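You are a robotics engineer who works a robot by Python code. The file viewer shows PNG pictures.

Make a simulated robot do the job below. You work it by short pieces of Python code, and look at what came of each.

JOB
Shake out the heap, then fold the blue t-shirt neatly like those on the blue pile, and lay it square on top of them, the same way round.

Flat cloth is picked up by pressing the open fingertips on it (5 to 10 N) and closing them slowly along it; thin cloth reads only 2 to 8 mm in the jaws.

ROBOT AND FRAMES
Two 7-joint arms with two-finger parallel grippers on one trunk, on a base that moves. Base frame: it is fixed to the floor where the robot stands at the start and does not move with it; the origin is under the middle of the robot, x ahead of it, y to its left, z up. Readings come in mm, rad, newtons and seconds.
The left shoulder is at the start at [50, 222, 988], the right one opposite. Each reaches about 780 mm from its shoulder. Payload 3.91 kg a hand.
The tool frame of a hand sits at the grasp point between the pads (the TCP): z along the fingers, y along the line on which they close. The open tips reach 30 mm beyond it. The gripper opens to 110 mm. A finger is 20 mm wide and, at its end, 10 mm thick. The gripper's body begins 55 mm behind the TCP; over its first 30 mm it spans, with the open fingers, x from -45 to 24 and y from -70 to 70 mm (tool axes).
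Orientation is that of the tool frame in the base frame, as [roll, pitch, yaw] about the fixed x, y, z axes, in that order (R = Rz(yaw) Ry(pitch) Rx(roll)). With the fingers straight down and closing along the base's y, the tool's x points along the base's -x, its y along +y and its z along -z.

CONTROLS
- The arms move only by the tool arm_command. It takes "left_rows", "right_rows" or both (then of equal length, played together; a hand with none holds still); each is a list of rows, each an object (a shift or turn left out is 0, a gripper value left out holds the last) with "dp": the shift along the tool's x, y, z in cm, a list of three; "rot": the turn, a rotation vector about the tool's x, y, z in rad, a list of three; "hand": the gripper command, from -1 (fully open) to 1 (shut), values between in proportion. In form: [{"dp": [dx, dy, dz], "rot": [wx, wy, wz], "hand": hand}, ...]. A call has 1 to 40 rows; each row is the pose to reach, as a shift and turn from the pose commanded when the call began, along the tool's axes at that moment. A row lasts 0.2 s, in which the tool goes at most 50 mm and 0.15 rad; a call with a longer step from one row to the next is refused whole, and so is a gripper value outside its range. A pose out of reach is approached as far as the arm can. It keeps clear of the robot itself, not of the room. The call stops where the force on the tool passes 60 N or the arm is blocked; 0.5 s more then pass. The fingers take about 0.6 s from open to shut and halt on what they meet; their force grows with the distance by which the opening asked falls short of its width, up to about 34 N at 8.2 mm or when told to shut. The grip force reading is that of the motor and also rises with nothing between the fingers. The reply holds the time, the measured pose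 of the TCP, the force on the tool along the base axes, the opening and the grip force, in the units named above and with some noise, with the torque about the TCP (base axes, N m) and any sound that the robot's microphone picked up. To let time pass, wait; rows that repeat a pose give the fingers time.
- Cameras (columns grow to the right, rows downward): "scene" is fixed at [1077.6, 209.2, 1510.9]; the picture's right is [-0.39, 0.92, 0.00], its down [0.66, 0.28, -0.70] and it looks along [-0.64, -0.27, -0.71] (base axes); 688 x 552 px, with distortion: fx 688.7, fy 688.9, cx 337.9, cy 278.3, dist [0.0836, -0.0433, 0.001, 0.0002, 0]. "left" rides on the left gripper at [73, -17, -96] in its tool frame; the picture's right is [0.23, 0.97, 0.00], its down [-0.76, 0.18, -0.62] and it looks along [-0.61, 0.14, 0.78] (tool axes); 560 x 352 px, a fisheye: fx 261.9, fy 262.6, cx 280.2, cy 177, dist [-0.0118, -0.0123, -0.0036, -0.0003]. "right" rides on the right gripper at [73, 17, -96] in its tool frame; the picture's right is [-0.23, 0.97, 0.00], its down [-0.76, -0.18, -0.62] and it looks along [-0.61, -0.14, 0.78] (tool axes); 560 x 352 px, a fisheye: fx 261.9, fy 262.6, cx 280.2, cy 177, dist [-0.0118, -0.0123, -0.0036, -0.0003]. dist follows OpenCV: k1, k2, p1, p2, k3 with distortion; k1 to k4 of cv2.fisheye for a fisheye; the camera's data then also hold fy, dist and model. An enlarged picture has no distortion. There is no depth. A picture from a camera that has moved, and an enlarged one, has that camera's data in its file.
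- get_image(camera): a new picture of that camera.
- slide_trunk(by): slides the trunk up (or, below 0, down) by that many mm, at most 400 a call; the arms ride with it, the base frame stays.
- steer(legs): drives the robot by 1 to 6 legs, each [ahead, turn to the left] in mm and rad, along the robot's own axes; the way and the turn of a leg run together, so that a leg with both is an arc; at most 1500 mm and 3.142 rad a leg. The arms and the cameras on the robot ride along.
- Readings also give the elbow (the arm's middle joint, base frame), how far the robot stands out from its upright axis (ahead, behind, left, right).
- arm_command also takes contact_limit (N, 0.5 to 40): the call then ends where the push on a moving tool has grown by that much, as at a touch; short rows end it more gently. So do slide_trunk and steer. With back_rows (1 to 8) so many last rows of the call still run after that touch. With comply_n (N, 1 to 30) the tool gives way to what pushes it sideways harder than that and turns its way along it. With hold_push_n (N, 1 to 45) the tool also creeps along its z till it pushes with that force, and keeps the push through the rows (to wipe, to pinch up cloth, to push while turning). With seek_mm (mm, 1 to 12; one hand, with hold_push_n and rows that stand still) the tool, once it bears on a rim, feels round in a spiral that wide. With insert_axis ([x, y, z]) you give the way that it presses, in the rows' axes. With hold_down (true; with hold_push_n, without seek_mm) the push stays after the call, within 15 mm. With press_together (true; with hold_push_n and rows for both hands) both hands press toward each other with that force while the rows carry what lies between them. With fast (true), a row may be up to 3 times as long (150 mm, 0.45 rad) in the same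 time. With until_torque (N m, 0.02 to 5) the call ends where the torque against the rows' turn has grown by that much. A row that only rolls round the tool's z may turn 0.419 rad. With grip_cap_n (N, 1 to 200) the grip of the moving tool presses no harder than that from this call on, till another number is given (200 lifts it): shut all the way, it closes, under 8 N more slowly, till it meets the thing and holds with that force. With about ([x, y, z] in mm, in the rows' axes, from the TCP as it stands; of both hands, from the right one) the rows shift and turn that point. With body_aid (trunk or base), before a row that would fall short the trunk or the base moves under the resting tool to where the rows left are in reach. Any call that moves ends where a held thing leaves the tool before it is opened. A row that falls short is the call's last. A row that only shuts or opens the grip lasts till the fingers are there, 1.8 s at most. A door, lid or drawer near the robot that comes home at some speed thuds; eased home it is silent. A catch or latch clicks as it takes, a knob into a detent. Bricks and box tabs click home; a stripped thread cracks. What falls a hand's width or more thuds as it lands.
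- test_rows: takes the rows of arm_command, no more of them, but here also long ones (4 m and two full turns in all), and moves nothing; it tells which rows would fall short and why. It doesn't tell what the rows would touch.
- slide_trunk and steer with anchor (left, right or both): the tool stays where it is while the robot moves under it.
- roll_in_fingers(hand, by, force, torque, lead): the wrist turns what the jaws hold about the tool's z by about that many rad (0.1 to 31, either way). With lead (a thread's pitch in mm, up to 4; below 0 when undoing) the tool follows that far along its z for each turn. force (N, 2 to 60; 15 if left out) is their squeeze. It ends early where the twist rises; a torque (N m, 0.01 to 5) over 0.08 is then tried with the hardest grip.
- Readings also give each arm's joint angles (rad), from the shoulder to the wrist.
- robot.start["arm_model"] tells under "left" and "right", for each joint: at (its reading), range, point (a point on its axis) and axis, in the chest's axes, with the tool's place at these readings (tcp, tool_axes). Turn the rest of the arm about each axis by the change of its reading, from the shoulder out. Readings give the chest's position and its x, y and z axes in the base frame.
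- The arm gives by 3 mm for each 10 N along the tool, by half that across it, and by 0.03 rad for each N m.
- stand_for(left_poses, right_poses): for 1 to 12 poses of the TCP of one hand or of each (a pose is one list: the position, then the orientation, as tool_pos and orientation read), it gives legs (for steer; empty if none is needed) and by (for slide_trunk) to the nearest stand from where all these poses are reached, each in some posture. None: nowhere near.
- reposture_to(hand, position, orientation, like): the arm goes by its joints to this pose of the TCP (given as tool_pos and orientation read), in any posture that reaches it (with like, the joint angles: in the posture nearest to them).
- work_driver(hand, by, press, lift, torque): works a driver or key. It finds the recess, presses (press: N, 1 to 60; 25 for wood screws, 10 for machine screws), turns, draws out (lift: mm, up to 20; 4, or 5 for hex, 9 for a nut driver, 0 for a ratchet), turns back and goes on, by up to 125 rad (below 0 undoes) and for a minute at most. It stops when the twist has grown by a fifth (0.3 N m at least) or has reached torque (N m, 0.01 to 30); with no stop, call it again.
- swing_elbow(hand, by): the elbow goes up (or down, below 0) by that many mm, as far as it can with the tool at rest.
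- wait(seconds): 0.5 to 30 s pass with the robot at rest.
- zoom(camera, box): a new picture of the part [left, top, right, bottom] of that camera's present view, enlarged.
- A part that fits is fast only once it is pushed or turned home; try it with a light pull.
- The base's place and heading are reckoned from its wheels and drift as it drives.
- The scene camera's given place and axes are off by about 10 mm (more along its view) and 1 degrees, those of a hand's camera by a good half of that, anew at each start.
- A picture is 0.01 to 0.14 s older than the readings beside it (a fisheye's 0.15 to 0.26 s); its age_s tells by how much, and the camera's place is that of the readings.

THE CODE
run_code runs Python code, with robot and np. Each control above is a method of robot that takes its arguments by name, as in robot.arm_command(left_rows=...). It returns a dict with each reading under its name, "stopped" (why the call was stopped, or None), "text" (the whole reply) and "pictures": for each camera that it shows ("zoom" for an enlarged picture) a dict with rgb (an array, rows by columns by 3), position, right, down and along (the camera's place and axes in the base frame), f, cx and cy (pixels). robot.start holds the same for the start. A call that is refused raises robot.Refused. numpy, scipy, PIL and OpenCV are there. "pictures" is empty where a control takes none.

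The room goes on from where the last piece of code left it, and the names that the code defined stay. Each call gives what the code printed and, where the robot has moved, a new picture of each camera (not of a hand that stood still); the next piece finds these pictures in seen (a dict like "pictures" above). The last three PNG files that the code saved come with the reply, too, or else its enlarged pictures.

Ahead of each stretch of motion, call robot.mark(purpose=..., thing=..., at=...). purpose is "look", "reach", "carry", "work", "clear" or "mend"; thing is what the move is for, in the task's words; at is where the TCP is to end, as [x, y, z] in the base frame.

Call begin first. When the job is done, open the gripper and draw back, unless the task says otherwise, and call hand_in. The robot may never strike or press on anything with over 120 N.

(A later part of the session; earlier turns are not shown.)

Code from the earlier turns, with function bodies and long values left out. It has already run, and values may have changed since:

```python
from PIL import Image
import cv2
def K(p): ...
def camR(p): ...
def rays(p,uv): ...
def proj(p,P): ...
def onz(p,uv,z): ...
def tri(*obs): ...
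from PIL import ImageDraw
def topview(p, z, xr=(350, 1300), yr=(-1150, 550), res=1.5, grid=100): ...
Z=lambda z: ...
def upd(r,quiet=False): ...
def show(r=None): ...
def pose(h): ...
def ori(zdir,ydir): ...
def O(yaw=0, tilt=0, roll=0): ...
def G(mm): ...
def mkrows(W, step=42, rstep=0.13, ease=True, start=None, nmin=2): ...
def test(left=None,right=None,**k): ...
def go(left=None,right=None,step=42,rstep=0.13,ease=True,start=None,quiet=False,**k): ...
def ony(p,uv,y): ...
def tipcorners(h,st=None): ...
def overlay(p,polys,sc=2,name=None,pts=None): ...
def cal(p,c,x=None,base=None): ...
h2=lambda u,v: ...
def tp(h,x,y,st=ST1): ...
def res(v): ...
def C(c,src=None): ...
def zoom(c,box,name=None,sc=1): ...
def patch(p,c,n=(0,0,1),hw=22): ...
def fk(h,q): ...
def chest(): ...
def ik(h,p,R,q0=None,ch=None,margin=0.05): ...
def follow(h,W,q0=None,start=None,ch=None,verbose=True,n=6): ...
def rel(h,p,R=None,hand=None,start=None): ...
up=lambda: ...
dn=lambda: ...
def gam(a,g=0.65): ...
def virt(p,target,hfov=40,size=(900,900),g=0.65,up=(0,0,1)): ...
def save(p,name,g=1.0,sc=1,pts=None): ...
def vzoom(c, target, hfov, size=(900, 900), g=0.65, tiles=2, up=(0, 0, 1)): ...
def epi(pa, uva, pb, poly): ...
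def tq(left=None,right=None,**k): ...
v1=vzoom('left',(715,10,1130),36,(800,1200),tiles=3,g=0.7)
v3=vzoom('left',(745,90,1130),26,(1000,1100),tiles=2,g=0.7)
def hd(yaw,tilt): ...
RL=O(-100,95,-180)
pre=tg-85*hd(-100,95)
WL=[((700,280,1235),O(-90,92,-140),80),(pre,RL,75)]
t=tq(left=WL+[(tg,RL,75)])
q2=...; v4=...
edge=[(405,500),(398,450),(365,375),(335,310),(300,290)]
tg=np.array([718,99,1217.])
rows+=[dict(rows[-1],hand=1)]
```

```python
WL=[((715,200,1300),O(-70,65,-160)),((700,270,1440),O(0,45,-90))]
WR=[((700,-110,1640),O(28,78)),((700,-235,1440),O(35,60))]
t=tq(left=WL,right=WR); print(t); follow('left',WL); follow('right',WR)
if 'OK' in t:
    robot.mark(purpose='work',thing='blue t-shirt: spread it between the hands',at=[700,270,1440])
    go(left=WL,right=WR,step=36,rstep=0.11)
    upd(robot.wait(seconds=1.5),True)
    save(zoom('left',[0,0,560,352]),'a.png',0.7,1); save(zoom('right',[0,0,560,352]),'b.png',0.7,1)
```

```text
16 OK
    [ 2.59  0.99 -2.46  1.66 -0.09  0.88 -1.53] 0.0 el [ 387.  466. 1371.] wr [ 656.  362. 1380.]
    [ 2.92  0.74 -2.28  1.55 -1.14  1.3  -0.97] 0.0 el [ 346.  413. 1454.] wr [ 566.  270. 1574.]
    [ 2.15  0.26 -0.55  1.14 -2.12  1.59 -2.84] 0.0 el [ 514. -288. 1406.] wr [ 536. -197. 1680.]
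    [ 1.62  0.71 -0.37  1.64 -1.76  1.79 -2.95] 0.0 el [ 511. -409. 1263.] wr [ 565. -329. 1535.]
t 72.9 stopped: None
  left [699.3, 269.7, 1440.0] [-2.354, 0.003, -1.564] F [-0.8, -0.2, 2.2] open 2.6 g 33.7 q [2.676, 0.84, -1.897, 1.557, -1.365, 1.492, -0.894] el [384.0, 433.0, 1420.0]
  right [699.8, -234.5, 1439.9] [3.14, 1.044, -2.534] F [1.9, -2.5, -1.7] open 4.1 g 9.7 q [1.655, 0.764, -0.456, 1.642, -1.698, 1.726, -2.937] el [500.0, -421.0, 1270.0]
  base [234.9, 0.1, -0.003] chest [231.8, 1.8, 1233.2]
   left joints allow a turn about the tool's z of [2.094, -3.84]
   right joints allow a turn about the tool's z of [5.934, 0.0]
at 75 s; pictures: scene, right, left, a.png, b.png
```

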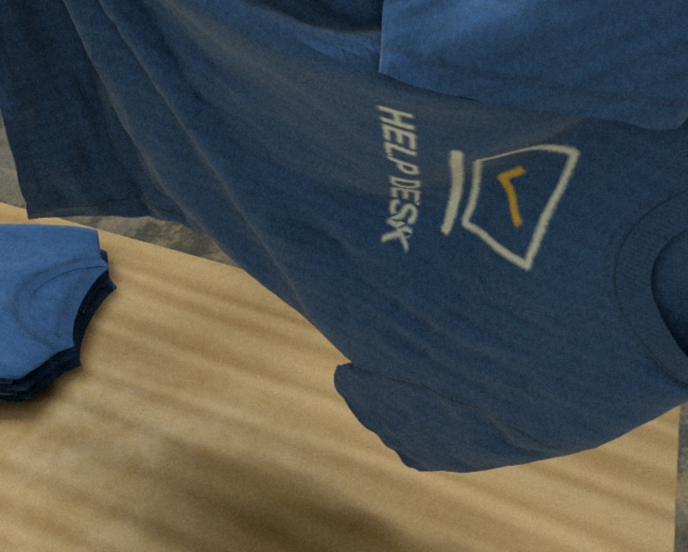

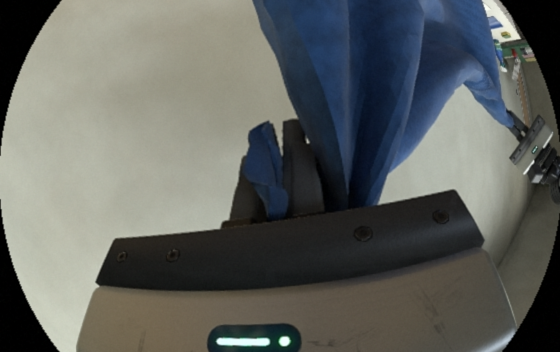

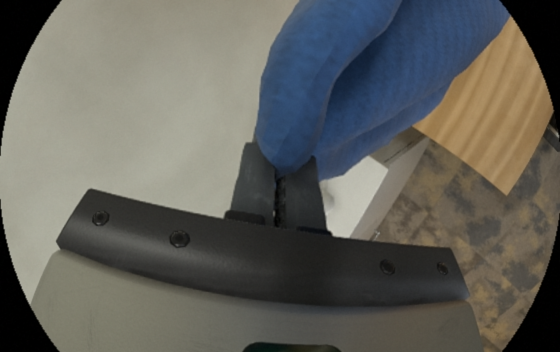

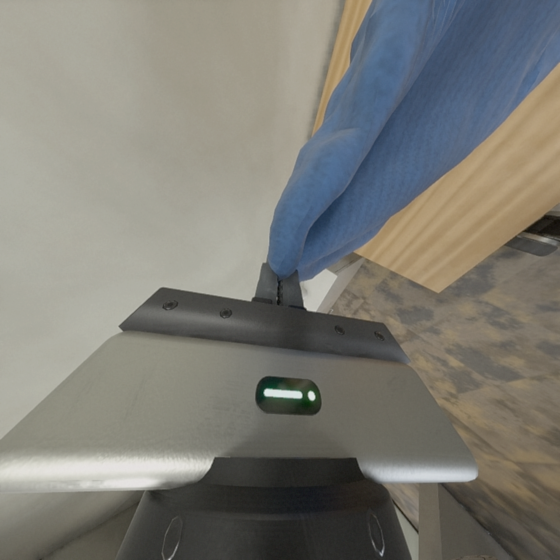

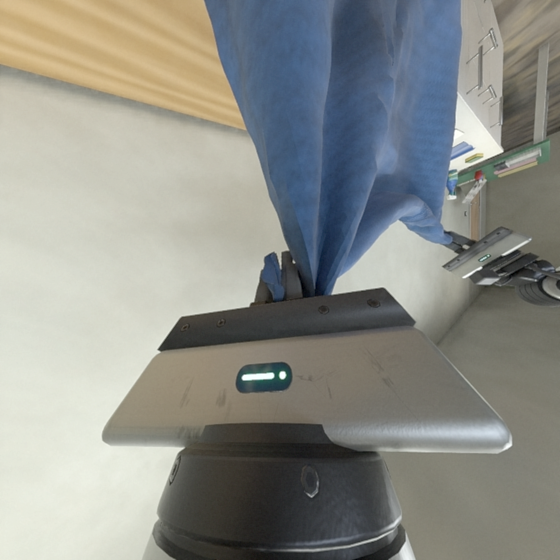

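```python
def frontview(p,x,yr=(-450,450),zr=(780,1500),res=1.0,grid=50,g=0.7):
    ys=np.arange(yr[0],yr[1],res); zs=np.arange(zr[1],zr[0],-res); Zz,Y=np.meshgrid(zs,ys,indexing='ij')
    u=proj(p,np.c_[np.full(Y.size,x),Y.ravel(),Zz.ravel()]).astype(np.float32)
    im=Image.fromarray(gam(cv2.remap(p['rgb'],u[:,0].reshape(Y.shape),u[:,1].reshape(Y.shape),cv2.INTER_CUBIC),g)); d=ImageDraw.Draw(im,'RGBA')
    for z in range(int(np.ceil(zr[0]/grid)*grid),zr[1],grid):
        r=(zr[1]-z)/res; d.line([(0,r),(im.width,r)],fill=(255,255,255,50)); d.text((2,r-11),str(z),fill=(255,255,0,255))
    for y in range(yr[0],yr[1],grid):
        c=(y-yr[0])/res; d.line([(c,0),(c,im.height)],fill=(255,255,255,50)); d.text((c+2,2),str(y),fill=(255,255,0,255))
    return im
sc=cal(robot.get_image(camera='scene')['pictures']['scene'],'scene')
frontview(sc,715).save('a.png')
v5=vzoom('right',(715,100,1380),75,(900,900),tiles=3,g=0.7); save(v5,'b.png')
```

```text
at 75 s; pictures: a.png, b.png
```

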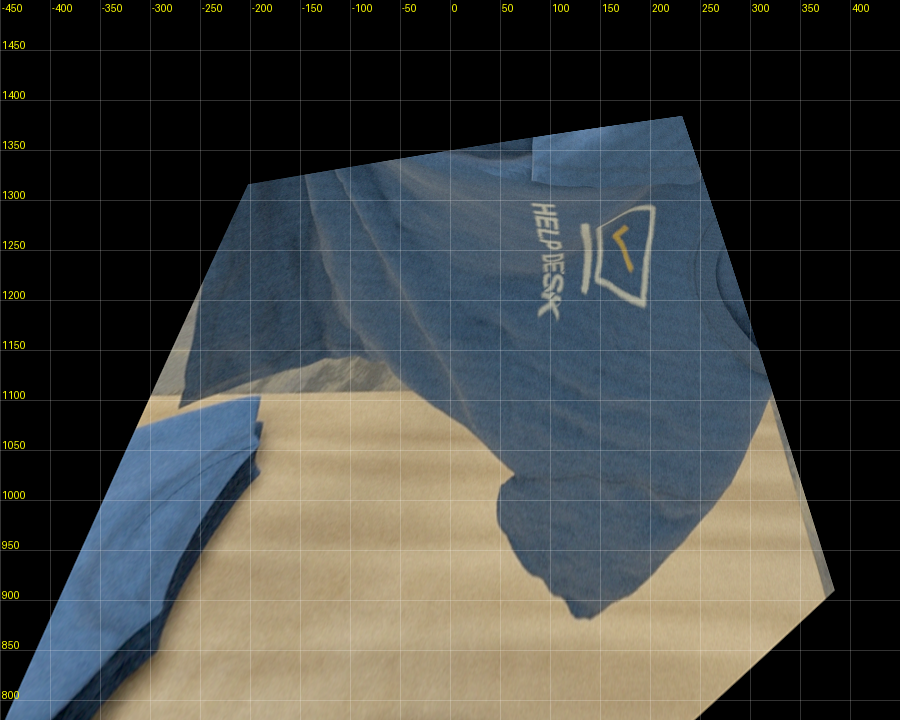

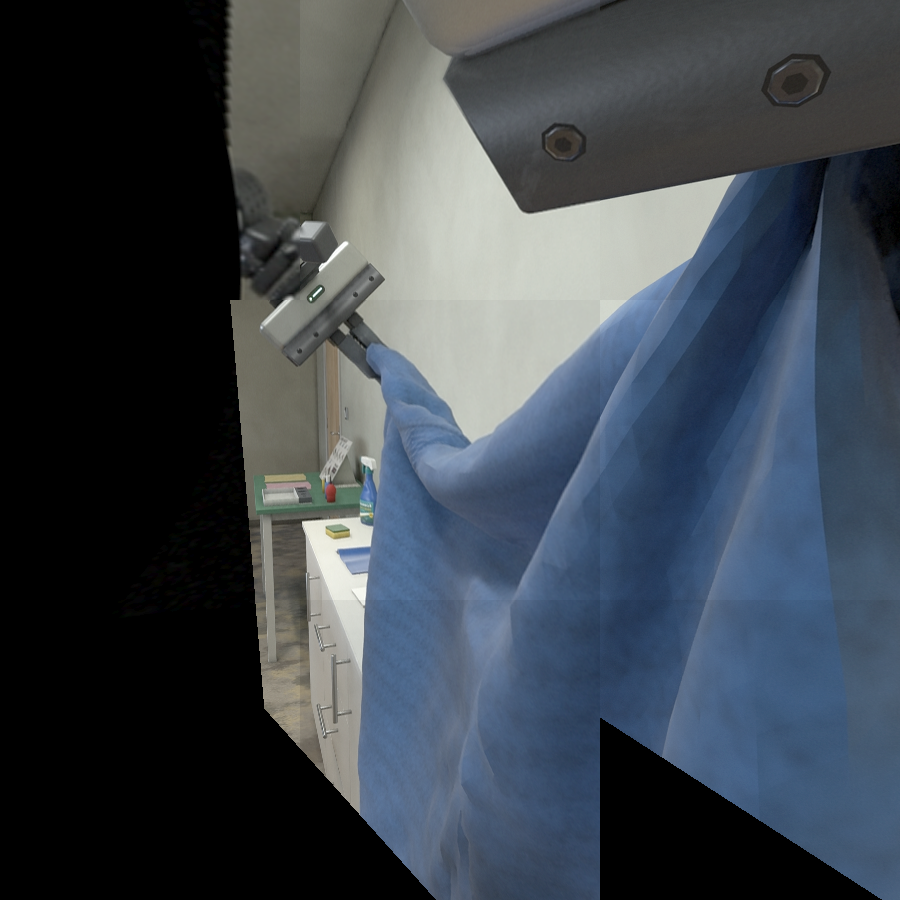

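```python
for y in (50,90,130): print(ony(v5,[(470,445),(440,500)],y).round())
lz=vzoom('left',(700,150,1200),80,(800,800),tiles=2,g=0.7,up=(1,0,0)); save(lz,'a.png')
WL=[((700,305,1460),O(0,45,-90)),((410,305,1400),O(0,0,-90)),((410,305,1240),O(0,-10,-90)),((620,305,1130),O(0,25,-90)),((890,305,975),O(0,45,-90))]
WR=[((700,-240,1400),O(30,55)),((410,-240,1340),O(30,-5)),((410,-240,1180),O(30,-25)),((600,-240,1060),O(30,10)),((860,-230,880),O(20,35))]
print(tq(left=WL,right=WR)); follow('left',WL); follow('right',WR)
```

```text
[[ 712.   50. 1389.]
 [ 693.   50. 1355.]]
[[ 726.   90. 1384.]
 [ 705.   90. 1347.]]
[[ 741.  130. 1380.]
 [ 717.  130. 1338.]]
29 left hand would fall short: row 7, 8, 9, 10, 11, 12, 13, 14, 15 (row 7: joint 1, 6 at its end (1 is at the shoulder); short by 22.0 mm and 0.035 rad; another posture of t
    [ 2.69  0.86 -1.89  1.44 -1.35  1.53 -1.03] 0.0 el [ 379.  437. 1417.] wr [ 566.  305. 1594.]
    [ 2.92  1.08 -1.83  2.04 -0.53  1.96 -0.41] 95.1 el [ 322.  477. 1385.] wr [ 427.  258. 1540.]
    [ 2.92  1.33 -2.14  2.37 -0.66  1.96 -0.44] 31.2 el [ 312.  509. 1316.] wr [ 453.  278. 1417.]
    [ 2.58  1.34 -2.38  2.29 -1.64  1.3  -0.67] 0.0 el [ 337.  511. 1293.] wr [ 540.  305. 1302.]
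    [ 1.72  0.67 -2.3   1.26 -2.09  0.42 -0.42] 0.0 el [ 524.  397. 1255.] wr [ 756.  305. 1109.]
    [ 1.58  0.81 -0.48  1.74 -1.73  1.75 -2.85] 0.0 el [ 492. -431. 1254.] wr [ 565. -318. 1509.]
    [ 2.92  1.01 -1.87  2.13 -0.44  1.96 -2.43] 24.7 el [ 325. -463. 1401.] wr [ 428. -218. 1515.]
    [ 2.66  1.02 -2.17  2.46 -0.66  1.77 -2.42] 0.5 el [ 369. -465. 1380.] wr [ 480. -200. 1352.]
    [ 2.28  1.1  -2.33  2.23 -1.48  1.15 -2.64] 0.0 el [ 403. -479. 1320.] wr [ 571. -256. 1247.]
    [ 1.48  0.56 -2.17  1.12 -1.58  0.36 -2.78] 0.0 el [ 540. -365. 1198.] wr [ 758. -267. 1036.]
at 75 s; pictures: scene, a.png
```

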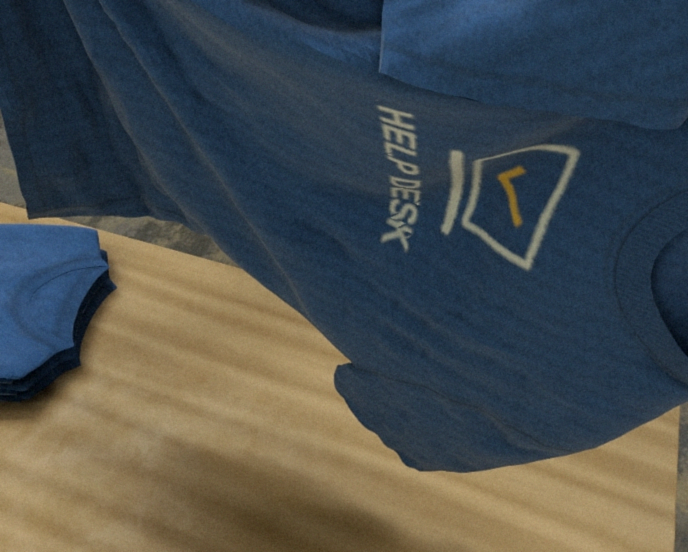

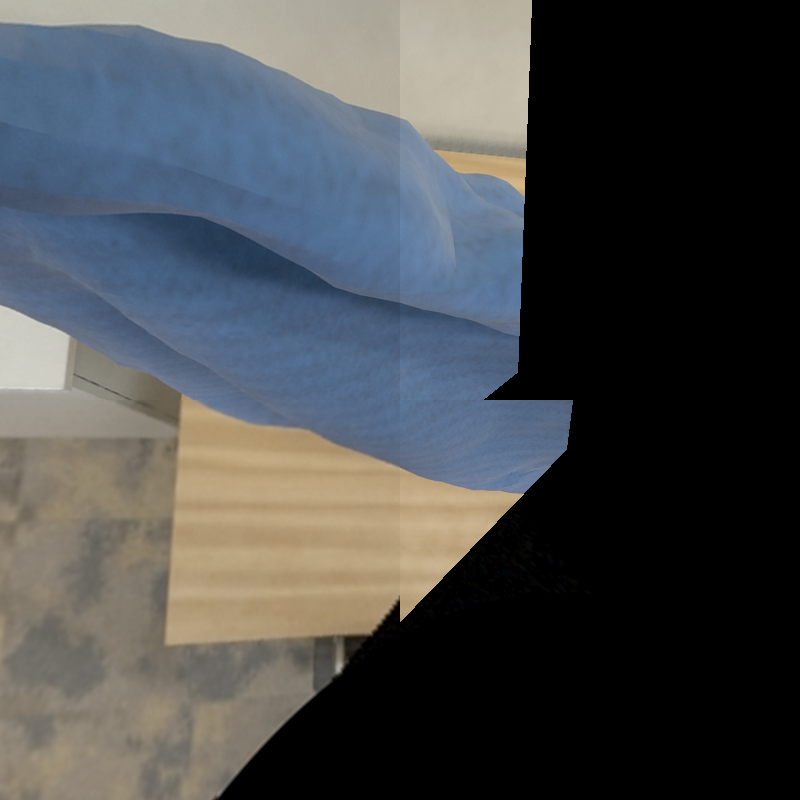

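```python
robot.mark(purpose='work',thing='blue t-shirt: spread it between the hands',at=[700,305,1485])
go(left=[((700,295,1490),O(0,45,-90))],right=[((700,-213,1430),O(30,55))],step=25)
r=go(left=[((700,312,1490),O(0,45,-90))],right=[((700,-233,1430),O(30,55))],step=5,ease=False,contact_limit=5)
```

```text
t 75.9 stopped: None
  left [699.7, 295.2, 1489.1] [-2.358, 0.0, -1.576] F [-2.1, -2.1, 0.8] open 2.6 g 33.5 q [2.691, 0.775, -1.866, 1.314, -1.325, 1.578, -1.07] el [386.0, 418.0, 1434.0]
  right [699.4, -213.4, 1430.3] [3.138, 0.967, -2.615] F [0.2, -2.5, -2.4] open 4.1 g 9.7 q [1.735, 0.756, -0.599, 1.67, -1.712, 1.738, -2.806] el [499.0, -417.0, 1286.0]
  base [234.9, 0.1, -0.003] chest [231.5, 1.6, 1233.1]
   left joints allow a turn about the tool's z of [1.92, -4.189]
   right joints allow a turn about the tool's z of [5.76, -0.175]
t 77.3 stopped: None
  left [700.1, 311.7, 1490.3] [-2.351, 0.002, -1.566] F [-1.8, -1.4, 2.5] open 2.6 g 33.7 q [2.693, 0.798, -1.868, 1.299, -1.34, 1.581, -1.101] el [383.0, 423.0, 1430.0]
  right [700.6, -233.0, 1429.6] [3.138, 0.958, -2.625] F [1.9, -0.5, -3.3] open 4.1 g 10.1 q [1.763, 0.82, -0.648, 1.646, -1.662, 1.71, -2.843] el [486.0, -430.0, 1289.0]
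  base [234.9, 0.1, -0.003] chest [231.5, 1.5, 1232.9]
   left joints allow a turn about the tool's z of [1.92, -4.189]
   right joints allow a turn about the tool's z of [5.934, -0.175]
at 77 s; pictures: scene, right, left
```

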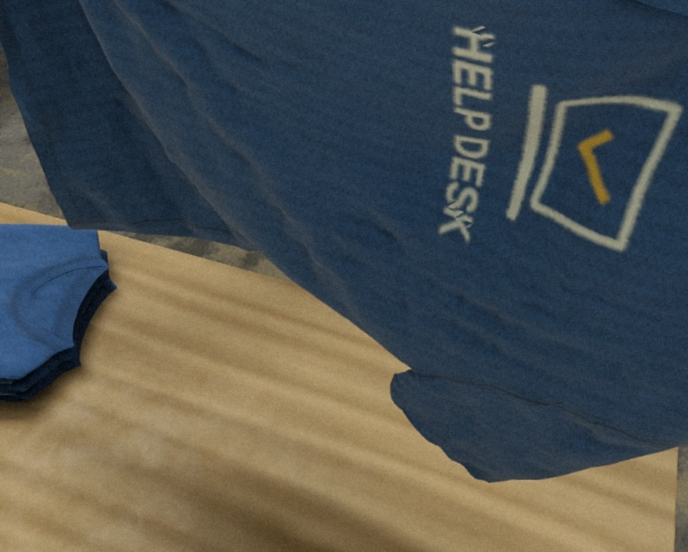

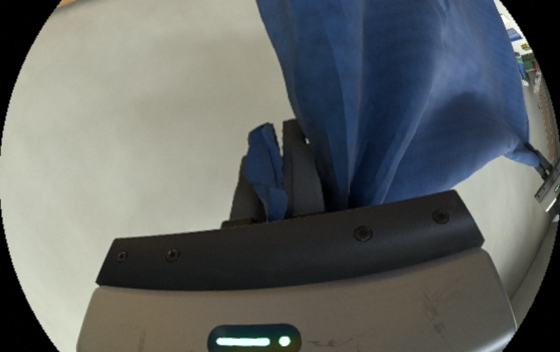

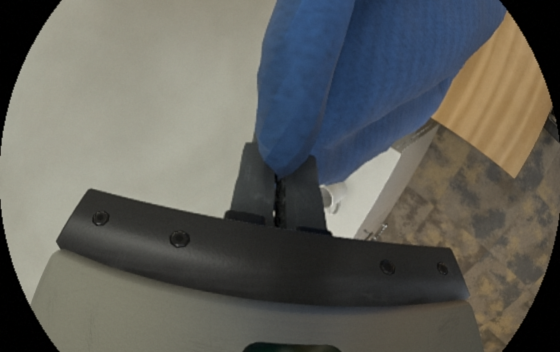

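```python
v5=vzoom('right',(715,100,1400),70,(800,800),tiles=3,g=0.7); save(v5,'a.png')
zr=zoom('right',[0,0,560,352]); save(virt(zr,(715,-150,1250),90,(800,800),0.7),'b.png')
q3=zoom('scene',[0,0,340,272]); save(q3,'c.png',0.55,1)
```

```text
at 78 s; pictures: a.png, b.png, c.png
```

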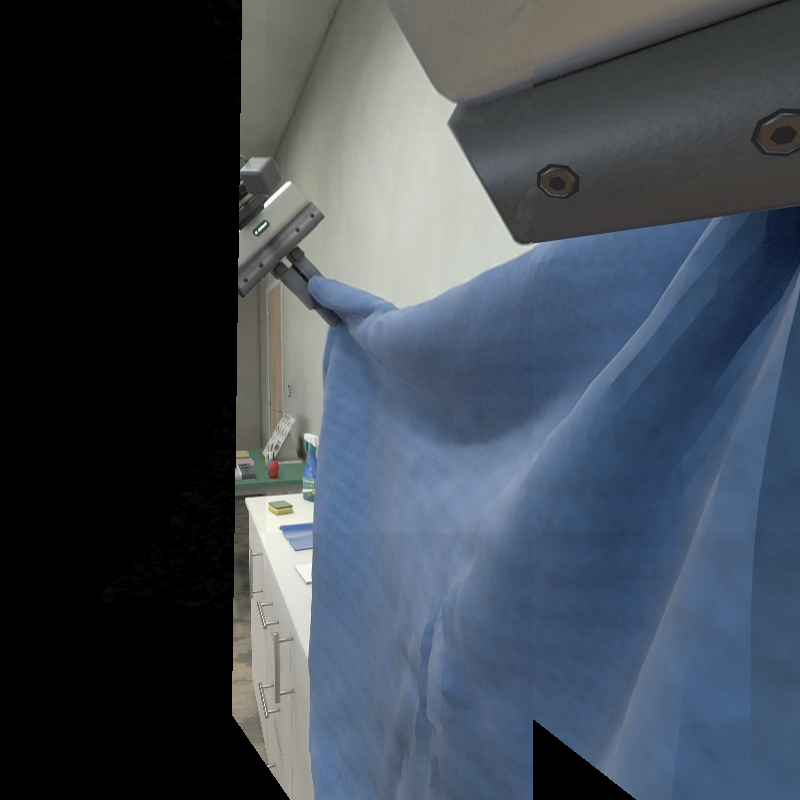

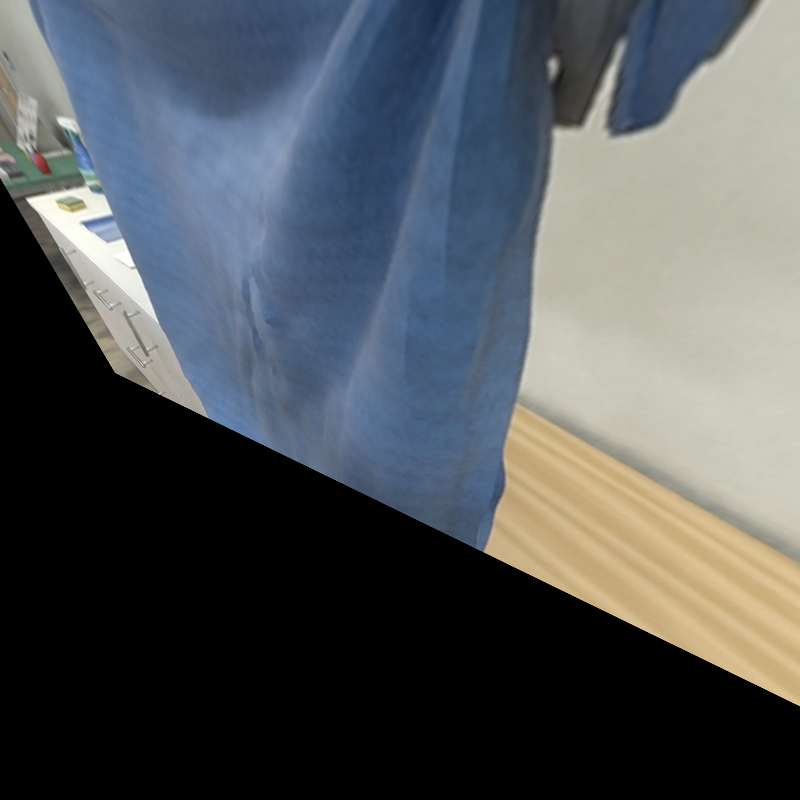

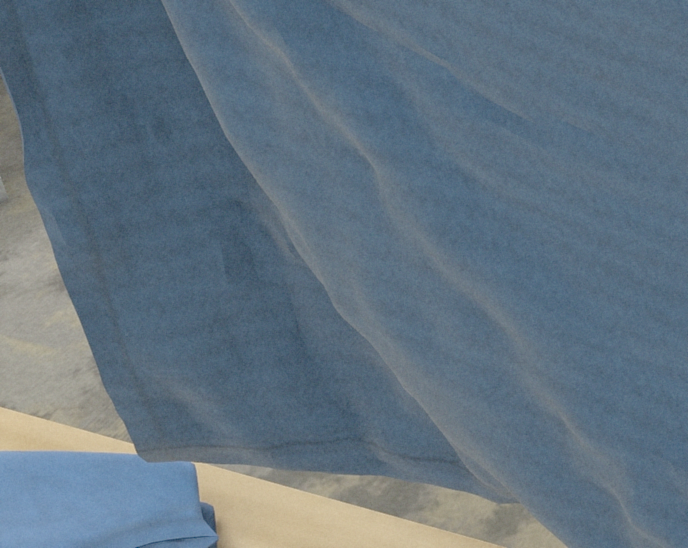

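```python
pl,Rl=pose('left'); pr_,Rr_=pose('right')
offs=[(0,25),(0,25),(0,-60),(0,-60),(0,25),(0,25),(0,-60),(0,-60),(0,-10),(0,-10)]
L=[rel('left',pl+[a,3,b]) for a,b in offs]; Rr=[rel('right',pr_+[a,-5,b-10]) for a,b in offs]
t=robot.test_rows(left_rows=L,right_rows=Rr)['text']; print(t)
if 'every' in t:
    robot.mark(purpose='work',thing='blue t-shirt: shake it out',at=(pl+[0,3,-10]).tolist())
    upd(robot.arm_command(left_rows=L,right_rows=Rr,fast=True))
    upd(robot.wait(seconds=1.0),True)
    sc=cal(robot.get_image(camera='scene')['pictures']['scene'],'scene'); frontview(sc,715).save('a.png')
```

```text
every row is in reach
t 80.7 stopped: None
  left [699.7, 314.1, 1480.1] [-2.351, 0.002, -1.567] F [-1.4, -1.0, 2.0] open 2.6 g 34.4 q [2.688, 0.829, -1.869, 1.347, -1.349, 1.571, -1.084] el [381.0, 430.0, 1424.0]
  right [700.7, -237.8, 1410.2] [3.138, 0.951, -2.625] F [1.5, -1.1, -2.7] open 4.1 g 10.2 q [1.703, 0.866, -0.637, 1.703, -1.653, 1.681, -2.841] el [479.0, -440.0, 1275.0]
  base [234.9, 0.1, -0.003] chest [231.7, 1.6, 1232.9]
   left joints allow a turn about the tool's z of [1.92, -4.189]
   right joints allow a turn about the tool's z of [5.934, -0.175]
at 82 s; pictures: scene, right, left, a.png
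```

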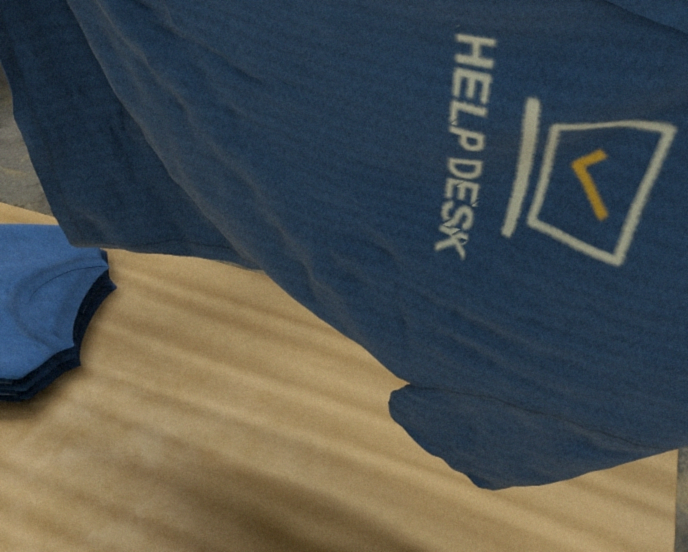

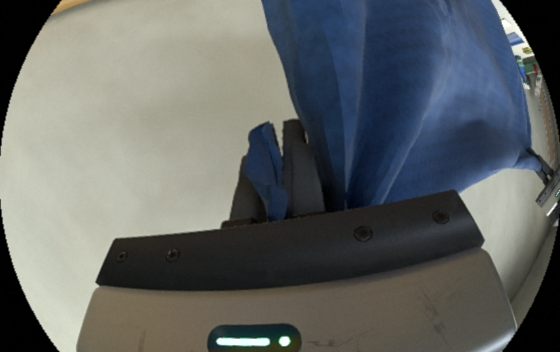

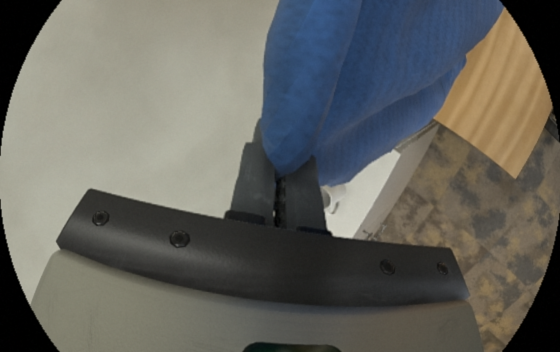

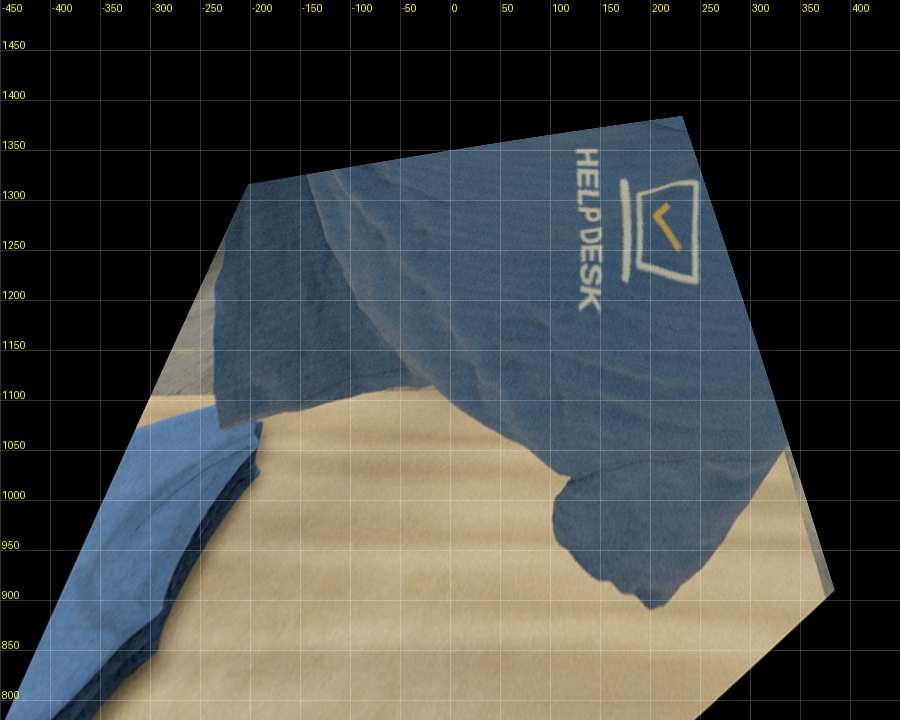

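```python
robot.mark(purpose='carry',thing='blue t-shirt: lay it face down on the table',at=[930,314,985])
upd(robot.steer(legs=[[-130,0]]))
WL=[((440,314,1440),O(0,30,-90)),((405,314,1330),O(0,15,-90)),((410,314,1190),O(0,10,-90)),((560,314,1110),O(0,30,-90)),((750,314,1000),O(0,45,-90))]
WR=[((440,-238,1372),O(28,30)),((405,-238,1262),O(28,10)),((410,-238,1122),O(28,5)),((535,-238,1050),O(28,25)),((700,-238,955),O(25,40))]
print(tq(left=WL,right=WR)); follow('left',WL); follow('right',WR)
```

```text
t 83.7 stopped: None
  left [572.7, 313.8, 1479.9] [-2.351, 0.0, -1.567] F [-1.8, -0.8, 2.4] open 2.6 g 34.6 q [2.688, 0.829, -1.869, 1.346, -1.351, 1.569, -1.084] el [254.0, 430.0, 1424.0]
  right [572.7, -238.3, 1409.4] [3.138, 0.951, -2.625] F [1.0, 0.5, -4.0] open 4.1 g 10.7 q [1.7, 0.867, -0.637, 1.707, -1.653, 1.679, -2.84] el [350.0, -441.0, 1275.0]
  base [101.3, 0.4, -0.005] chest [104.1, 1.5, 1232.9]
21 OK
    [ 2.87  1.01 -1.85  1.65 -1.13  1.92 -0.91] 0.0 el [ 207.  465. 1401.] wr [ 345.  314. 1605.]
    [ 2.82  1.2  -1.93  1.97 -1.02  1.96 -0.75] 0.0 el [ 201.  494. 1350.] wr [ 356.  314. 1514.]
    [ 2.64  1.42 -2.1   2.28 -1.24  1.76 -0.71] 0.0 el [ 193.  515. 1282.] wr [ 377.  314. 1377.]
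    [ 2.3   1.24 -2.26  2.1  -1.77  1.12 -0.69] 0.0 el [ 245.  500. 1297.] wr [ 465.  314. 1275.]
    [ 1.75  0.77 -2.22  1.36 -2.08  0.5  -0.51] 0.0 el [ 378.  419. 1261.] wr [ 616.  314. 1134.]
    [ 2.06  1.02 -0.95  1.91 -1.17  1.96 -2.54] 0.0 el [ 296. -467. 1323.] wr [ 356. -283. 1537.]
    [ 1.96  1.12 -1.13  2.16 -1.05  1.96 -2.43] 0.0 el [ 285. -481. 1297.] wr [ 376. -253. 1449.]
    [ 1.67  1.24 -1.33  2.38 -1.36  1.7  -2.47] 0.0 el [ 267. -496. 1248.] wr [ 395. -246. 1311.]
    [ 1.43  1.22 -1.45  2.14 -1.81  1.19 -2.67] 0.0 el [ 274. -493. 1218.] wr [ 464. -276. 1222.]
    [ 1.22  0.87 -1.49  1.47 -1.96  0.68 -2.86] 0.0 el [ 349. -436. 1164.] wr [ 589. -290. 1101.]
at 84 s; pictures: scene, right, left
```

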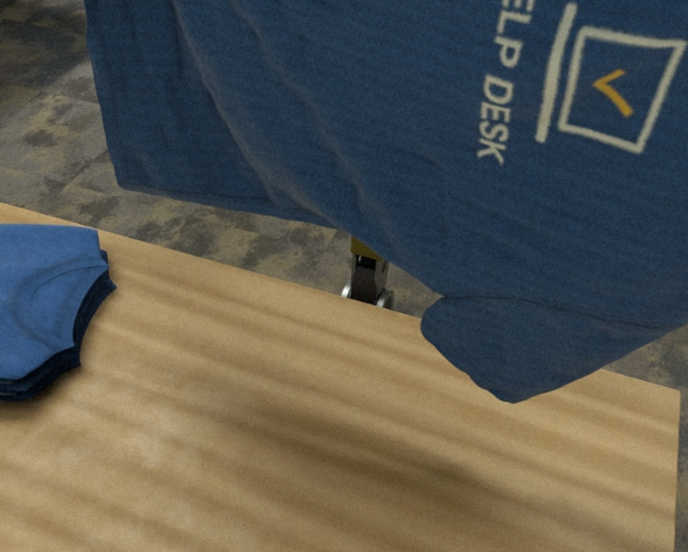

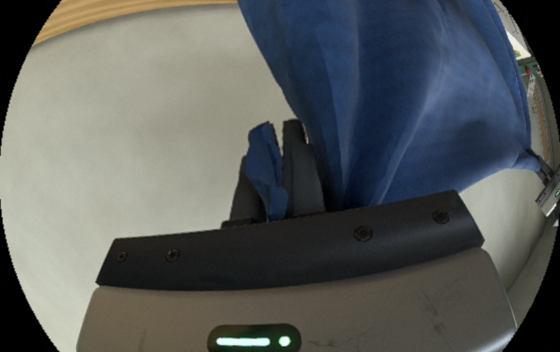

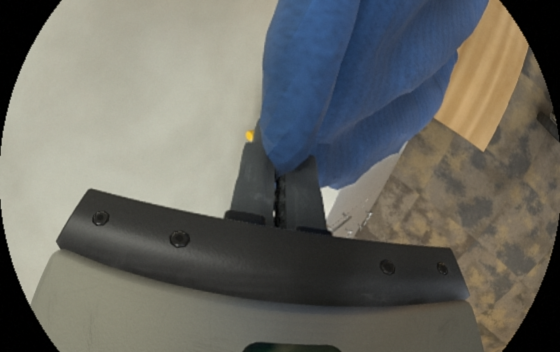

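```python
sc2=C('scene'); sh=dict(sc); sh['position']=sc['position']+[-127.5,0,0]
for n,a,b in(('tip',(487,488),(512,402)),('hem',(70,245),(120,186)),('armpit',(410,386),(443,298))): print(n,tri((sh,a),(sc2,b)))
```

```text
tip (array([511.3, 209.6, 762.7]), [1.8, 1.8])
hem (array([ 431.5, -420.9,  877.2]), [4.9, 4.9])
armpit (array([534.6, 107.6, 945.6]), [1.9, 1.9])
at 84 s; pictures: none, as the robot has not moved
```

```python
upd(robot.wait(seconds=2),True)
```

```text
at 89 s; pictures: scene
```

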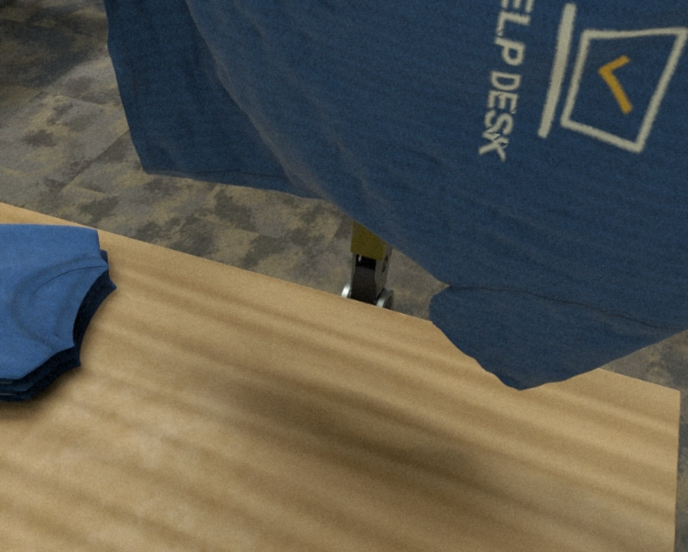

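```python
sc2=C('scene')
for n,a,b in(('tip',(487,488),(520,390)),('hem',(70,245),(145,170)),('armpit',(410,386),(450,287))): print(n,tri((sh,a),(sc2,b)))
WL=[((440,314,1455),O(0,33,-90)),((400,314,1400),O(0,27,-90)),((395,314,1310),O(0,17,-90)),((400,314,1190),O(0,10,-90))]
WR=[((440,-238,1387),O(28,35)),((400,-238,1332),O(28,24)),((395,-238,1242),O(28,12)),((400,-238,1122),O(28,3))]
t=tq(left=WL,right=WR); print(t)
if 'OK' in t: go(left=WL,right=WR,step=32)
```

```text
tip (array([580.1, 211.3, 883.3]), [3.4, 3.4])
hem (array([ 587. , -229.9, 1072.1]), [1.0, 1.0])
armpit (array([ 592. ,  122.2, 1026.6]), [1.0, 1.0])
11 OK
t 92.8 stopped: None
  left [400.9, 314.6, 1190.9] [-2.967, -0.002, -1.571] F [-0.8, 0.1, 1.9] open 2.6 g 33.8 q [2.449, 1.457, -1.868, 2.306, -1.236, 1.813, -0.689] el [192.0, 517.0, 1270.0]
  right [399.8, -237.9, 1122.2] [-3.14, 0.052, -2.653] F [-1.0, -1.3, 0.0] open 4.1 g 9.9 q [1.705, 1.239, -1.368, 2.393, -1.332, 1.719, -2.454] el [266.0, -496.0, 1252.0]
  base [101.0, 0.4, -0.005] chest [103.3, 1.5, 1233.1]
   left joints allow a turn about the tool's z of [2.269, -3.665]
   right joints allow a turn about the tool's z of [5.411, -0.524]
at 93 s; pictures: scene, right, left
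```

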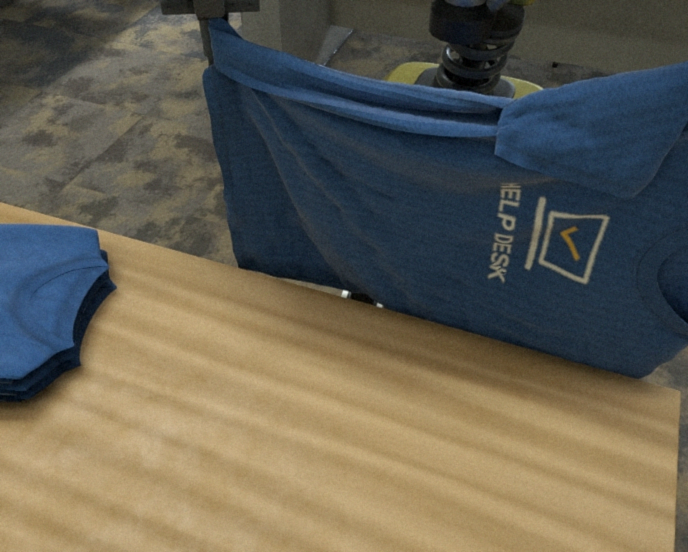

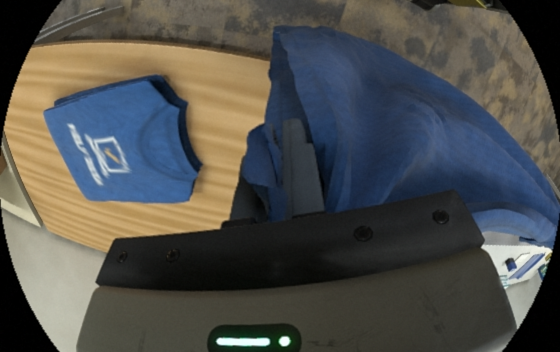

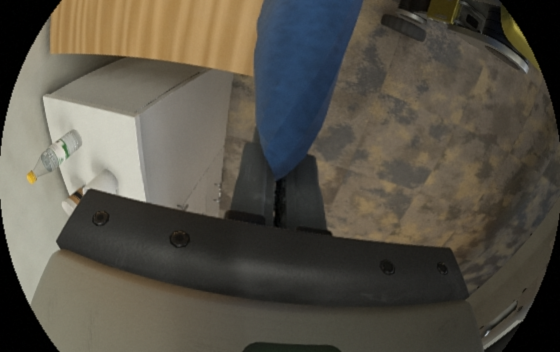

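```python
sc=cal(robot.get_image(camera='scene')['pictures']['scene'],'scene'); 
q=zoom('scene',[170,0,688,414]); frontview(q,400,yr=(-350,450),zr=(700,1250),res=0.7).save('a.png')
pP2=zoom('right',[35,65,210,215]); topview(pP2,852,xr=(420,920),yr=(-780,-250),res=0.7,grid=50).save('b.png')
q=zoom('scene',[170,0,330,128]); save(q,'c.png',0.6,1)
```

```text
at 94 s; pictures: a.png, b.png, c.png
```

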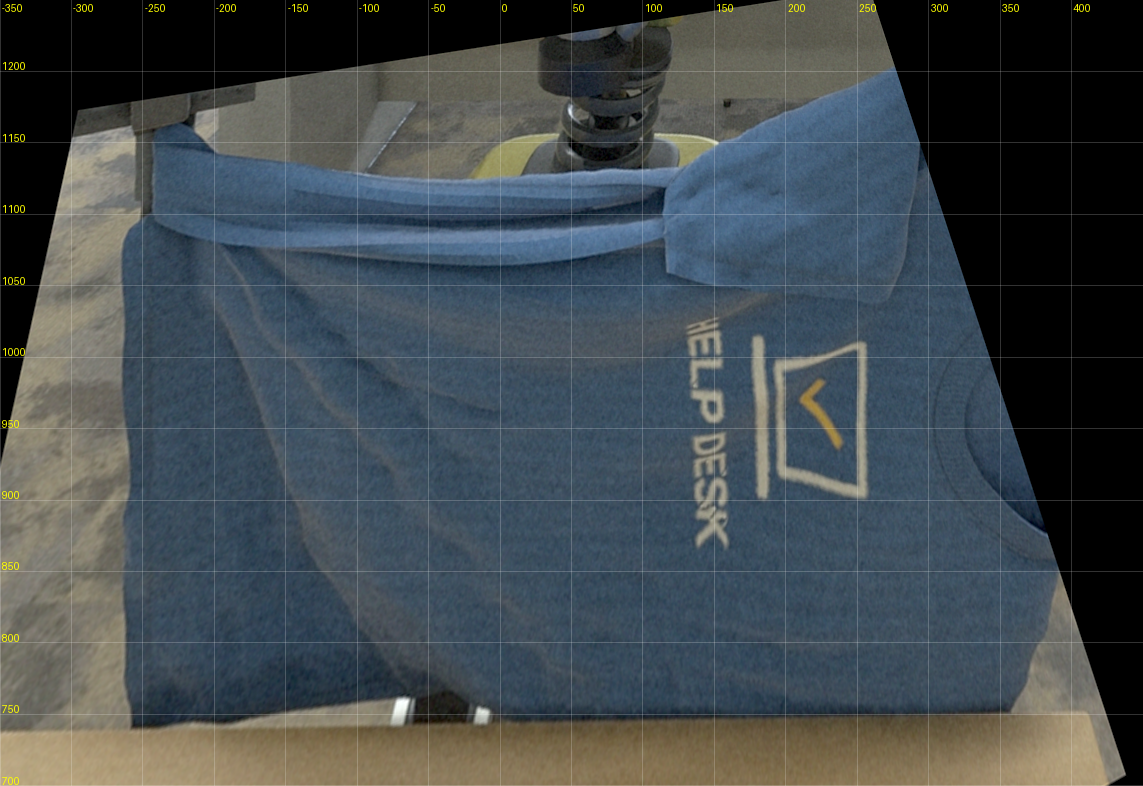

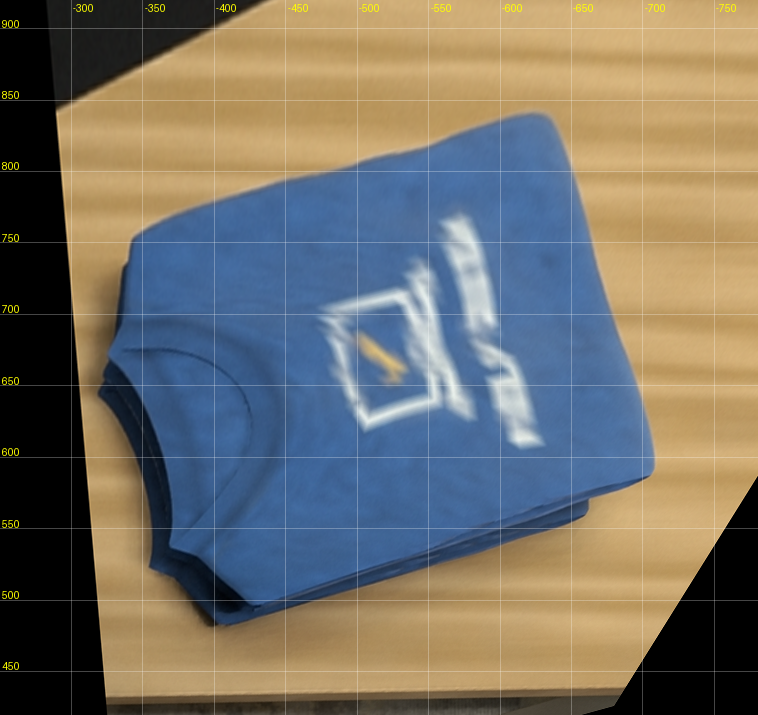

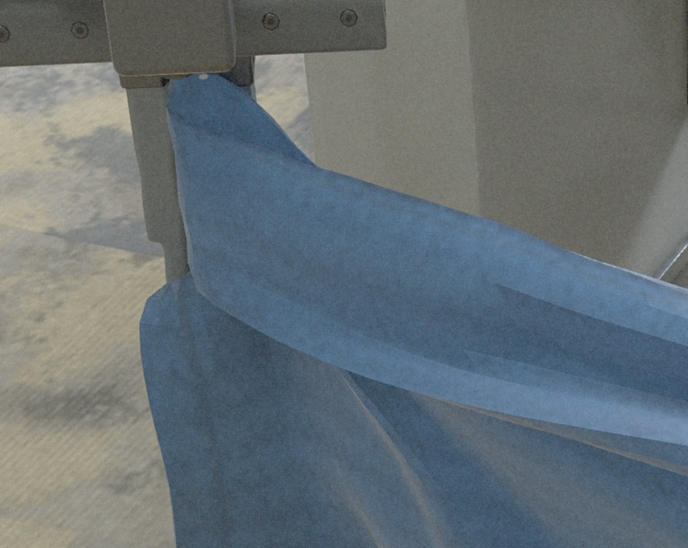

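```python
WL=[((470,303,1130),O(0,18,-90)),((620,300,1085),O(0,35,-90)),((750,300,1000),O(0,45,-90))]
WR=[((465,-247,1048),O(28,10)),((580,-248,1020),O(28,28)),((680,-246,962),O(25,40))]
t=tq(left=WL,right=WR); print(t)
if 'OK' in t:
    robot.mark(purpose='carry',thing='blue t-shirt: lay it face down on the table',at=[930,300,985])
    go(left=WL,right=WR,step=32)
```

```text
11 OK
t 96.9 stopped: None
  left [749.3, 300.2, 999.9] [-2.358, 0.003, -1.573] F [-2.5, -1.5, 2.9] open 2.6 g 34.3 q [1.71, 0.763, -2.145, 1.372, -2.119, 0.552, -0.499] el [380.0, 417.0, 1254.0]
  right [679.9, -245.9, 962.0] [-3.138, 0.698, -2.704] F [-0.2, -1.0, -1.2] open 4.1 g 10.0 q [1.246, 0.944, -1.527, 1.574, -1.983, 0.677, -2.81] el [333.0, -451.0, 1173.0]
  base [101.0, 0.4, -0.005] chest [103.1, 1.5, 1233.6]
   left joints allow a turn about the tool's z of [2.793, -4.538]
   right joints allow a turn about the tool's z of [6.283, -0.175]
at 97 s; pictures: scene, right, left
```

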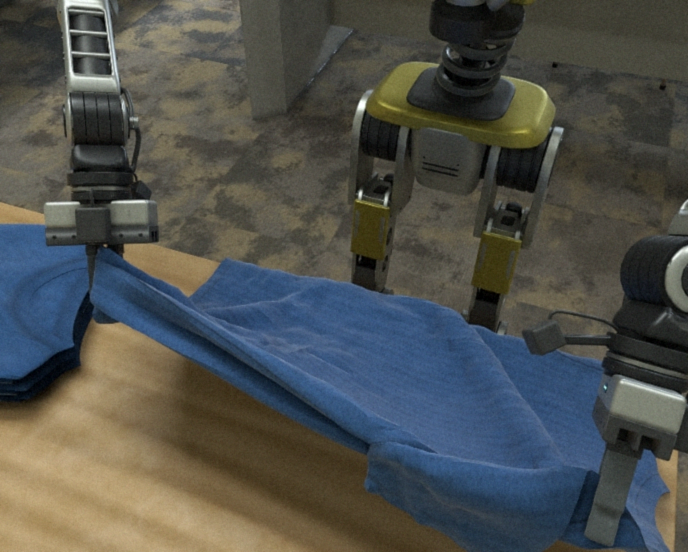

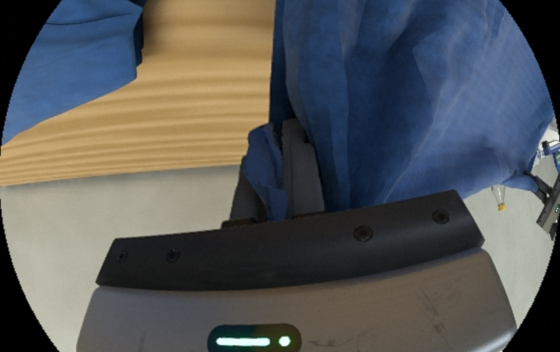

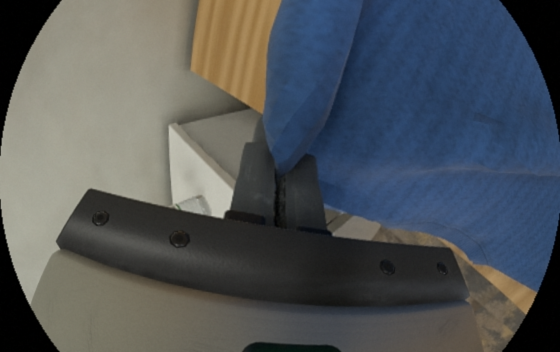

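```python
show()
robot.mark(purpose='carry',thing='blue t-shirt: lay it face down on the table',at=[920,300,1000])
upd(robot.steer(legs=[[170,0]]))
sc=cal(robot.get_image(camera='scene')['pictures']['scene'],'scene'); topview(sc,808,xr=(380,1000),yr=(-400,450),res=0.8,grid=50).save('a.png')
```

```text
t 96.9 stopped: None
  left [749.3, 300.2, 999.9] [-2.358, 0.003, -1.573] F [-2.5, -1.5, 2.9] open 2.6 g 34.3 q [1.71, 0.763, -2.145, 1.372, -2.119, 0.552, -0.499] el [380.0, 417.0, 1254.0]
  right [679.9, -245.9, 962.0] [-3.138, 0.698, -2.704] F [-0.2, -1.0, -1.2] open 4.1 g 10.0 q [1.246, 0.944, -1.527, 1.574, -1.983, 0.677, -2.81] el [333.0, -451.0, 1173.0]
  base [101.0, 0.4, -0.005] chest [103.1, 1.5, 1233.6]
   left joints allow a turn about the tool's z of [2.793, -4.538]
   left_mean force [-1.28, -0.47, 2.39]
   right_mean force [1.74, 0.14, -3.29]
   right joints allow a turn about the tool's z of [6.283, -0.175]
t 98.7 stopped: None
  left [916.8, 300.8, 999.8] [-2.36, 0.003, -1.572] F [-2.4, -1.9, 4.1] open 2.6 g 34.2 q [1.71, 0.763, -2.145, 1.374, -2.119, 0.553, -0.497] el [547.0, 417.0, 1254.0]
  right [847.2, -245.7, 961.4] [-3.14, 0.7, -2.703] F [-0.5, -1.4, -1.8] open 4.1 g 9.4 q [1.244, 0.946, -1.527, 1.576, -1.984, 0.675, -2.81] el [500.0, -450.0, 1173.0]
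  base [269.8, 3.4, -0.004] chest [270.8, 2.1, 1233.6]
at 99 s; pictures: scene, right, left, a.png
```

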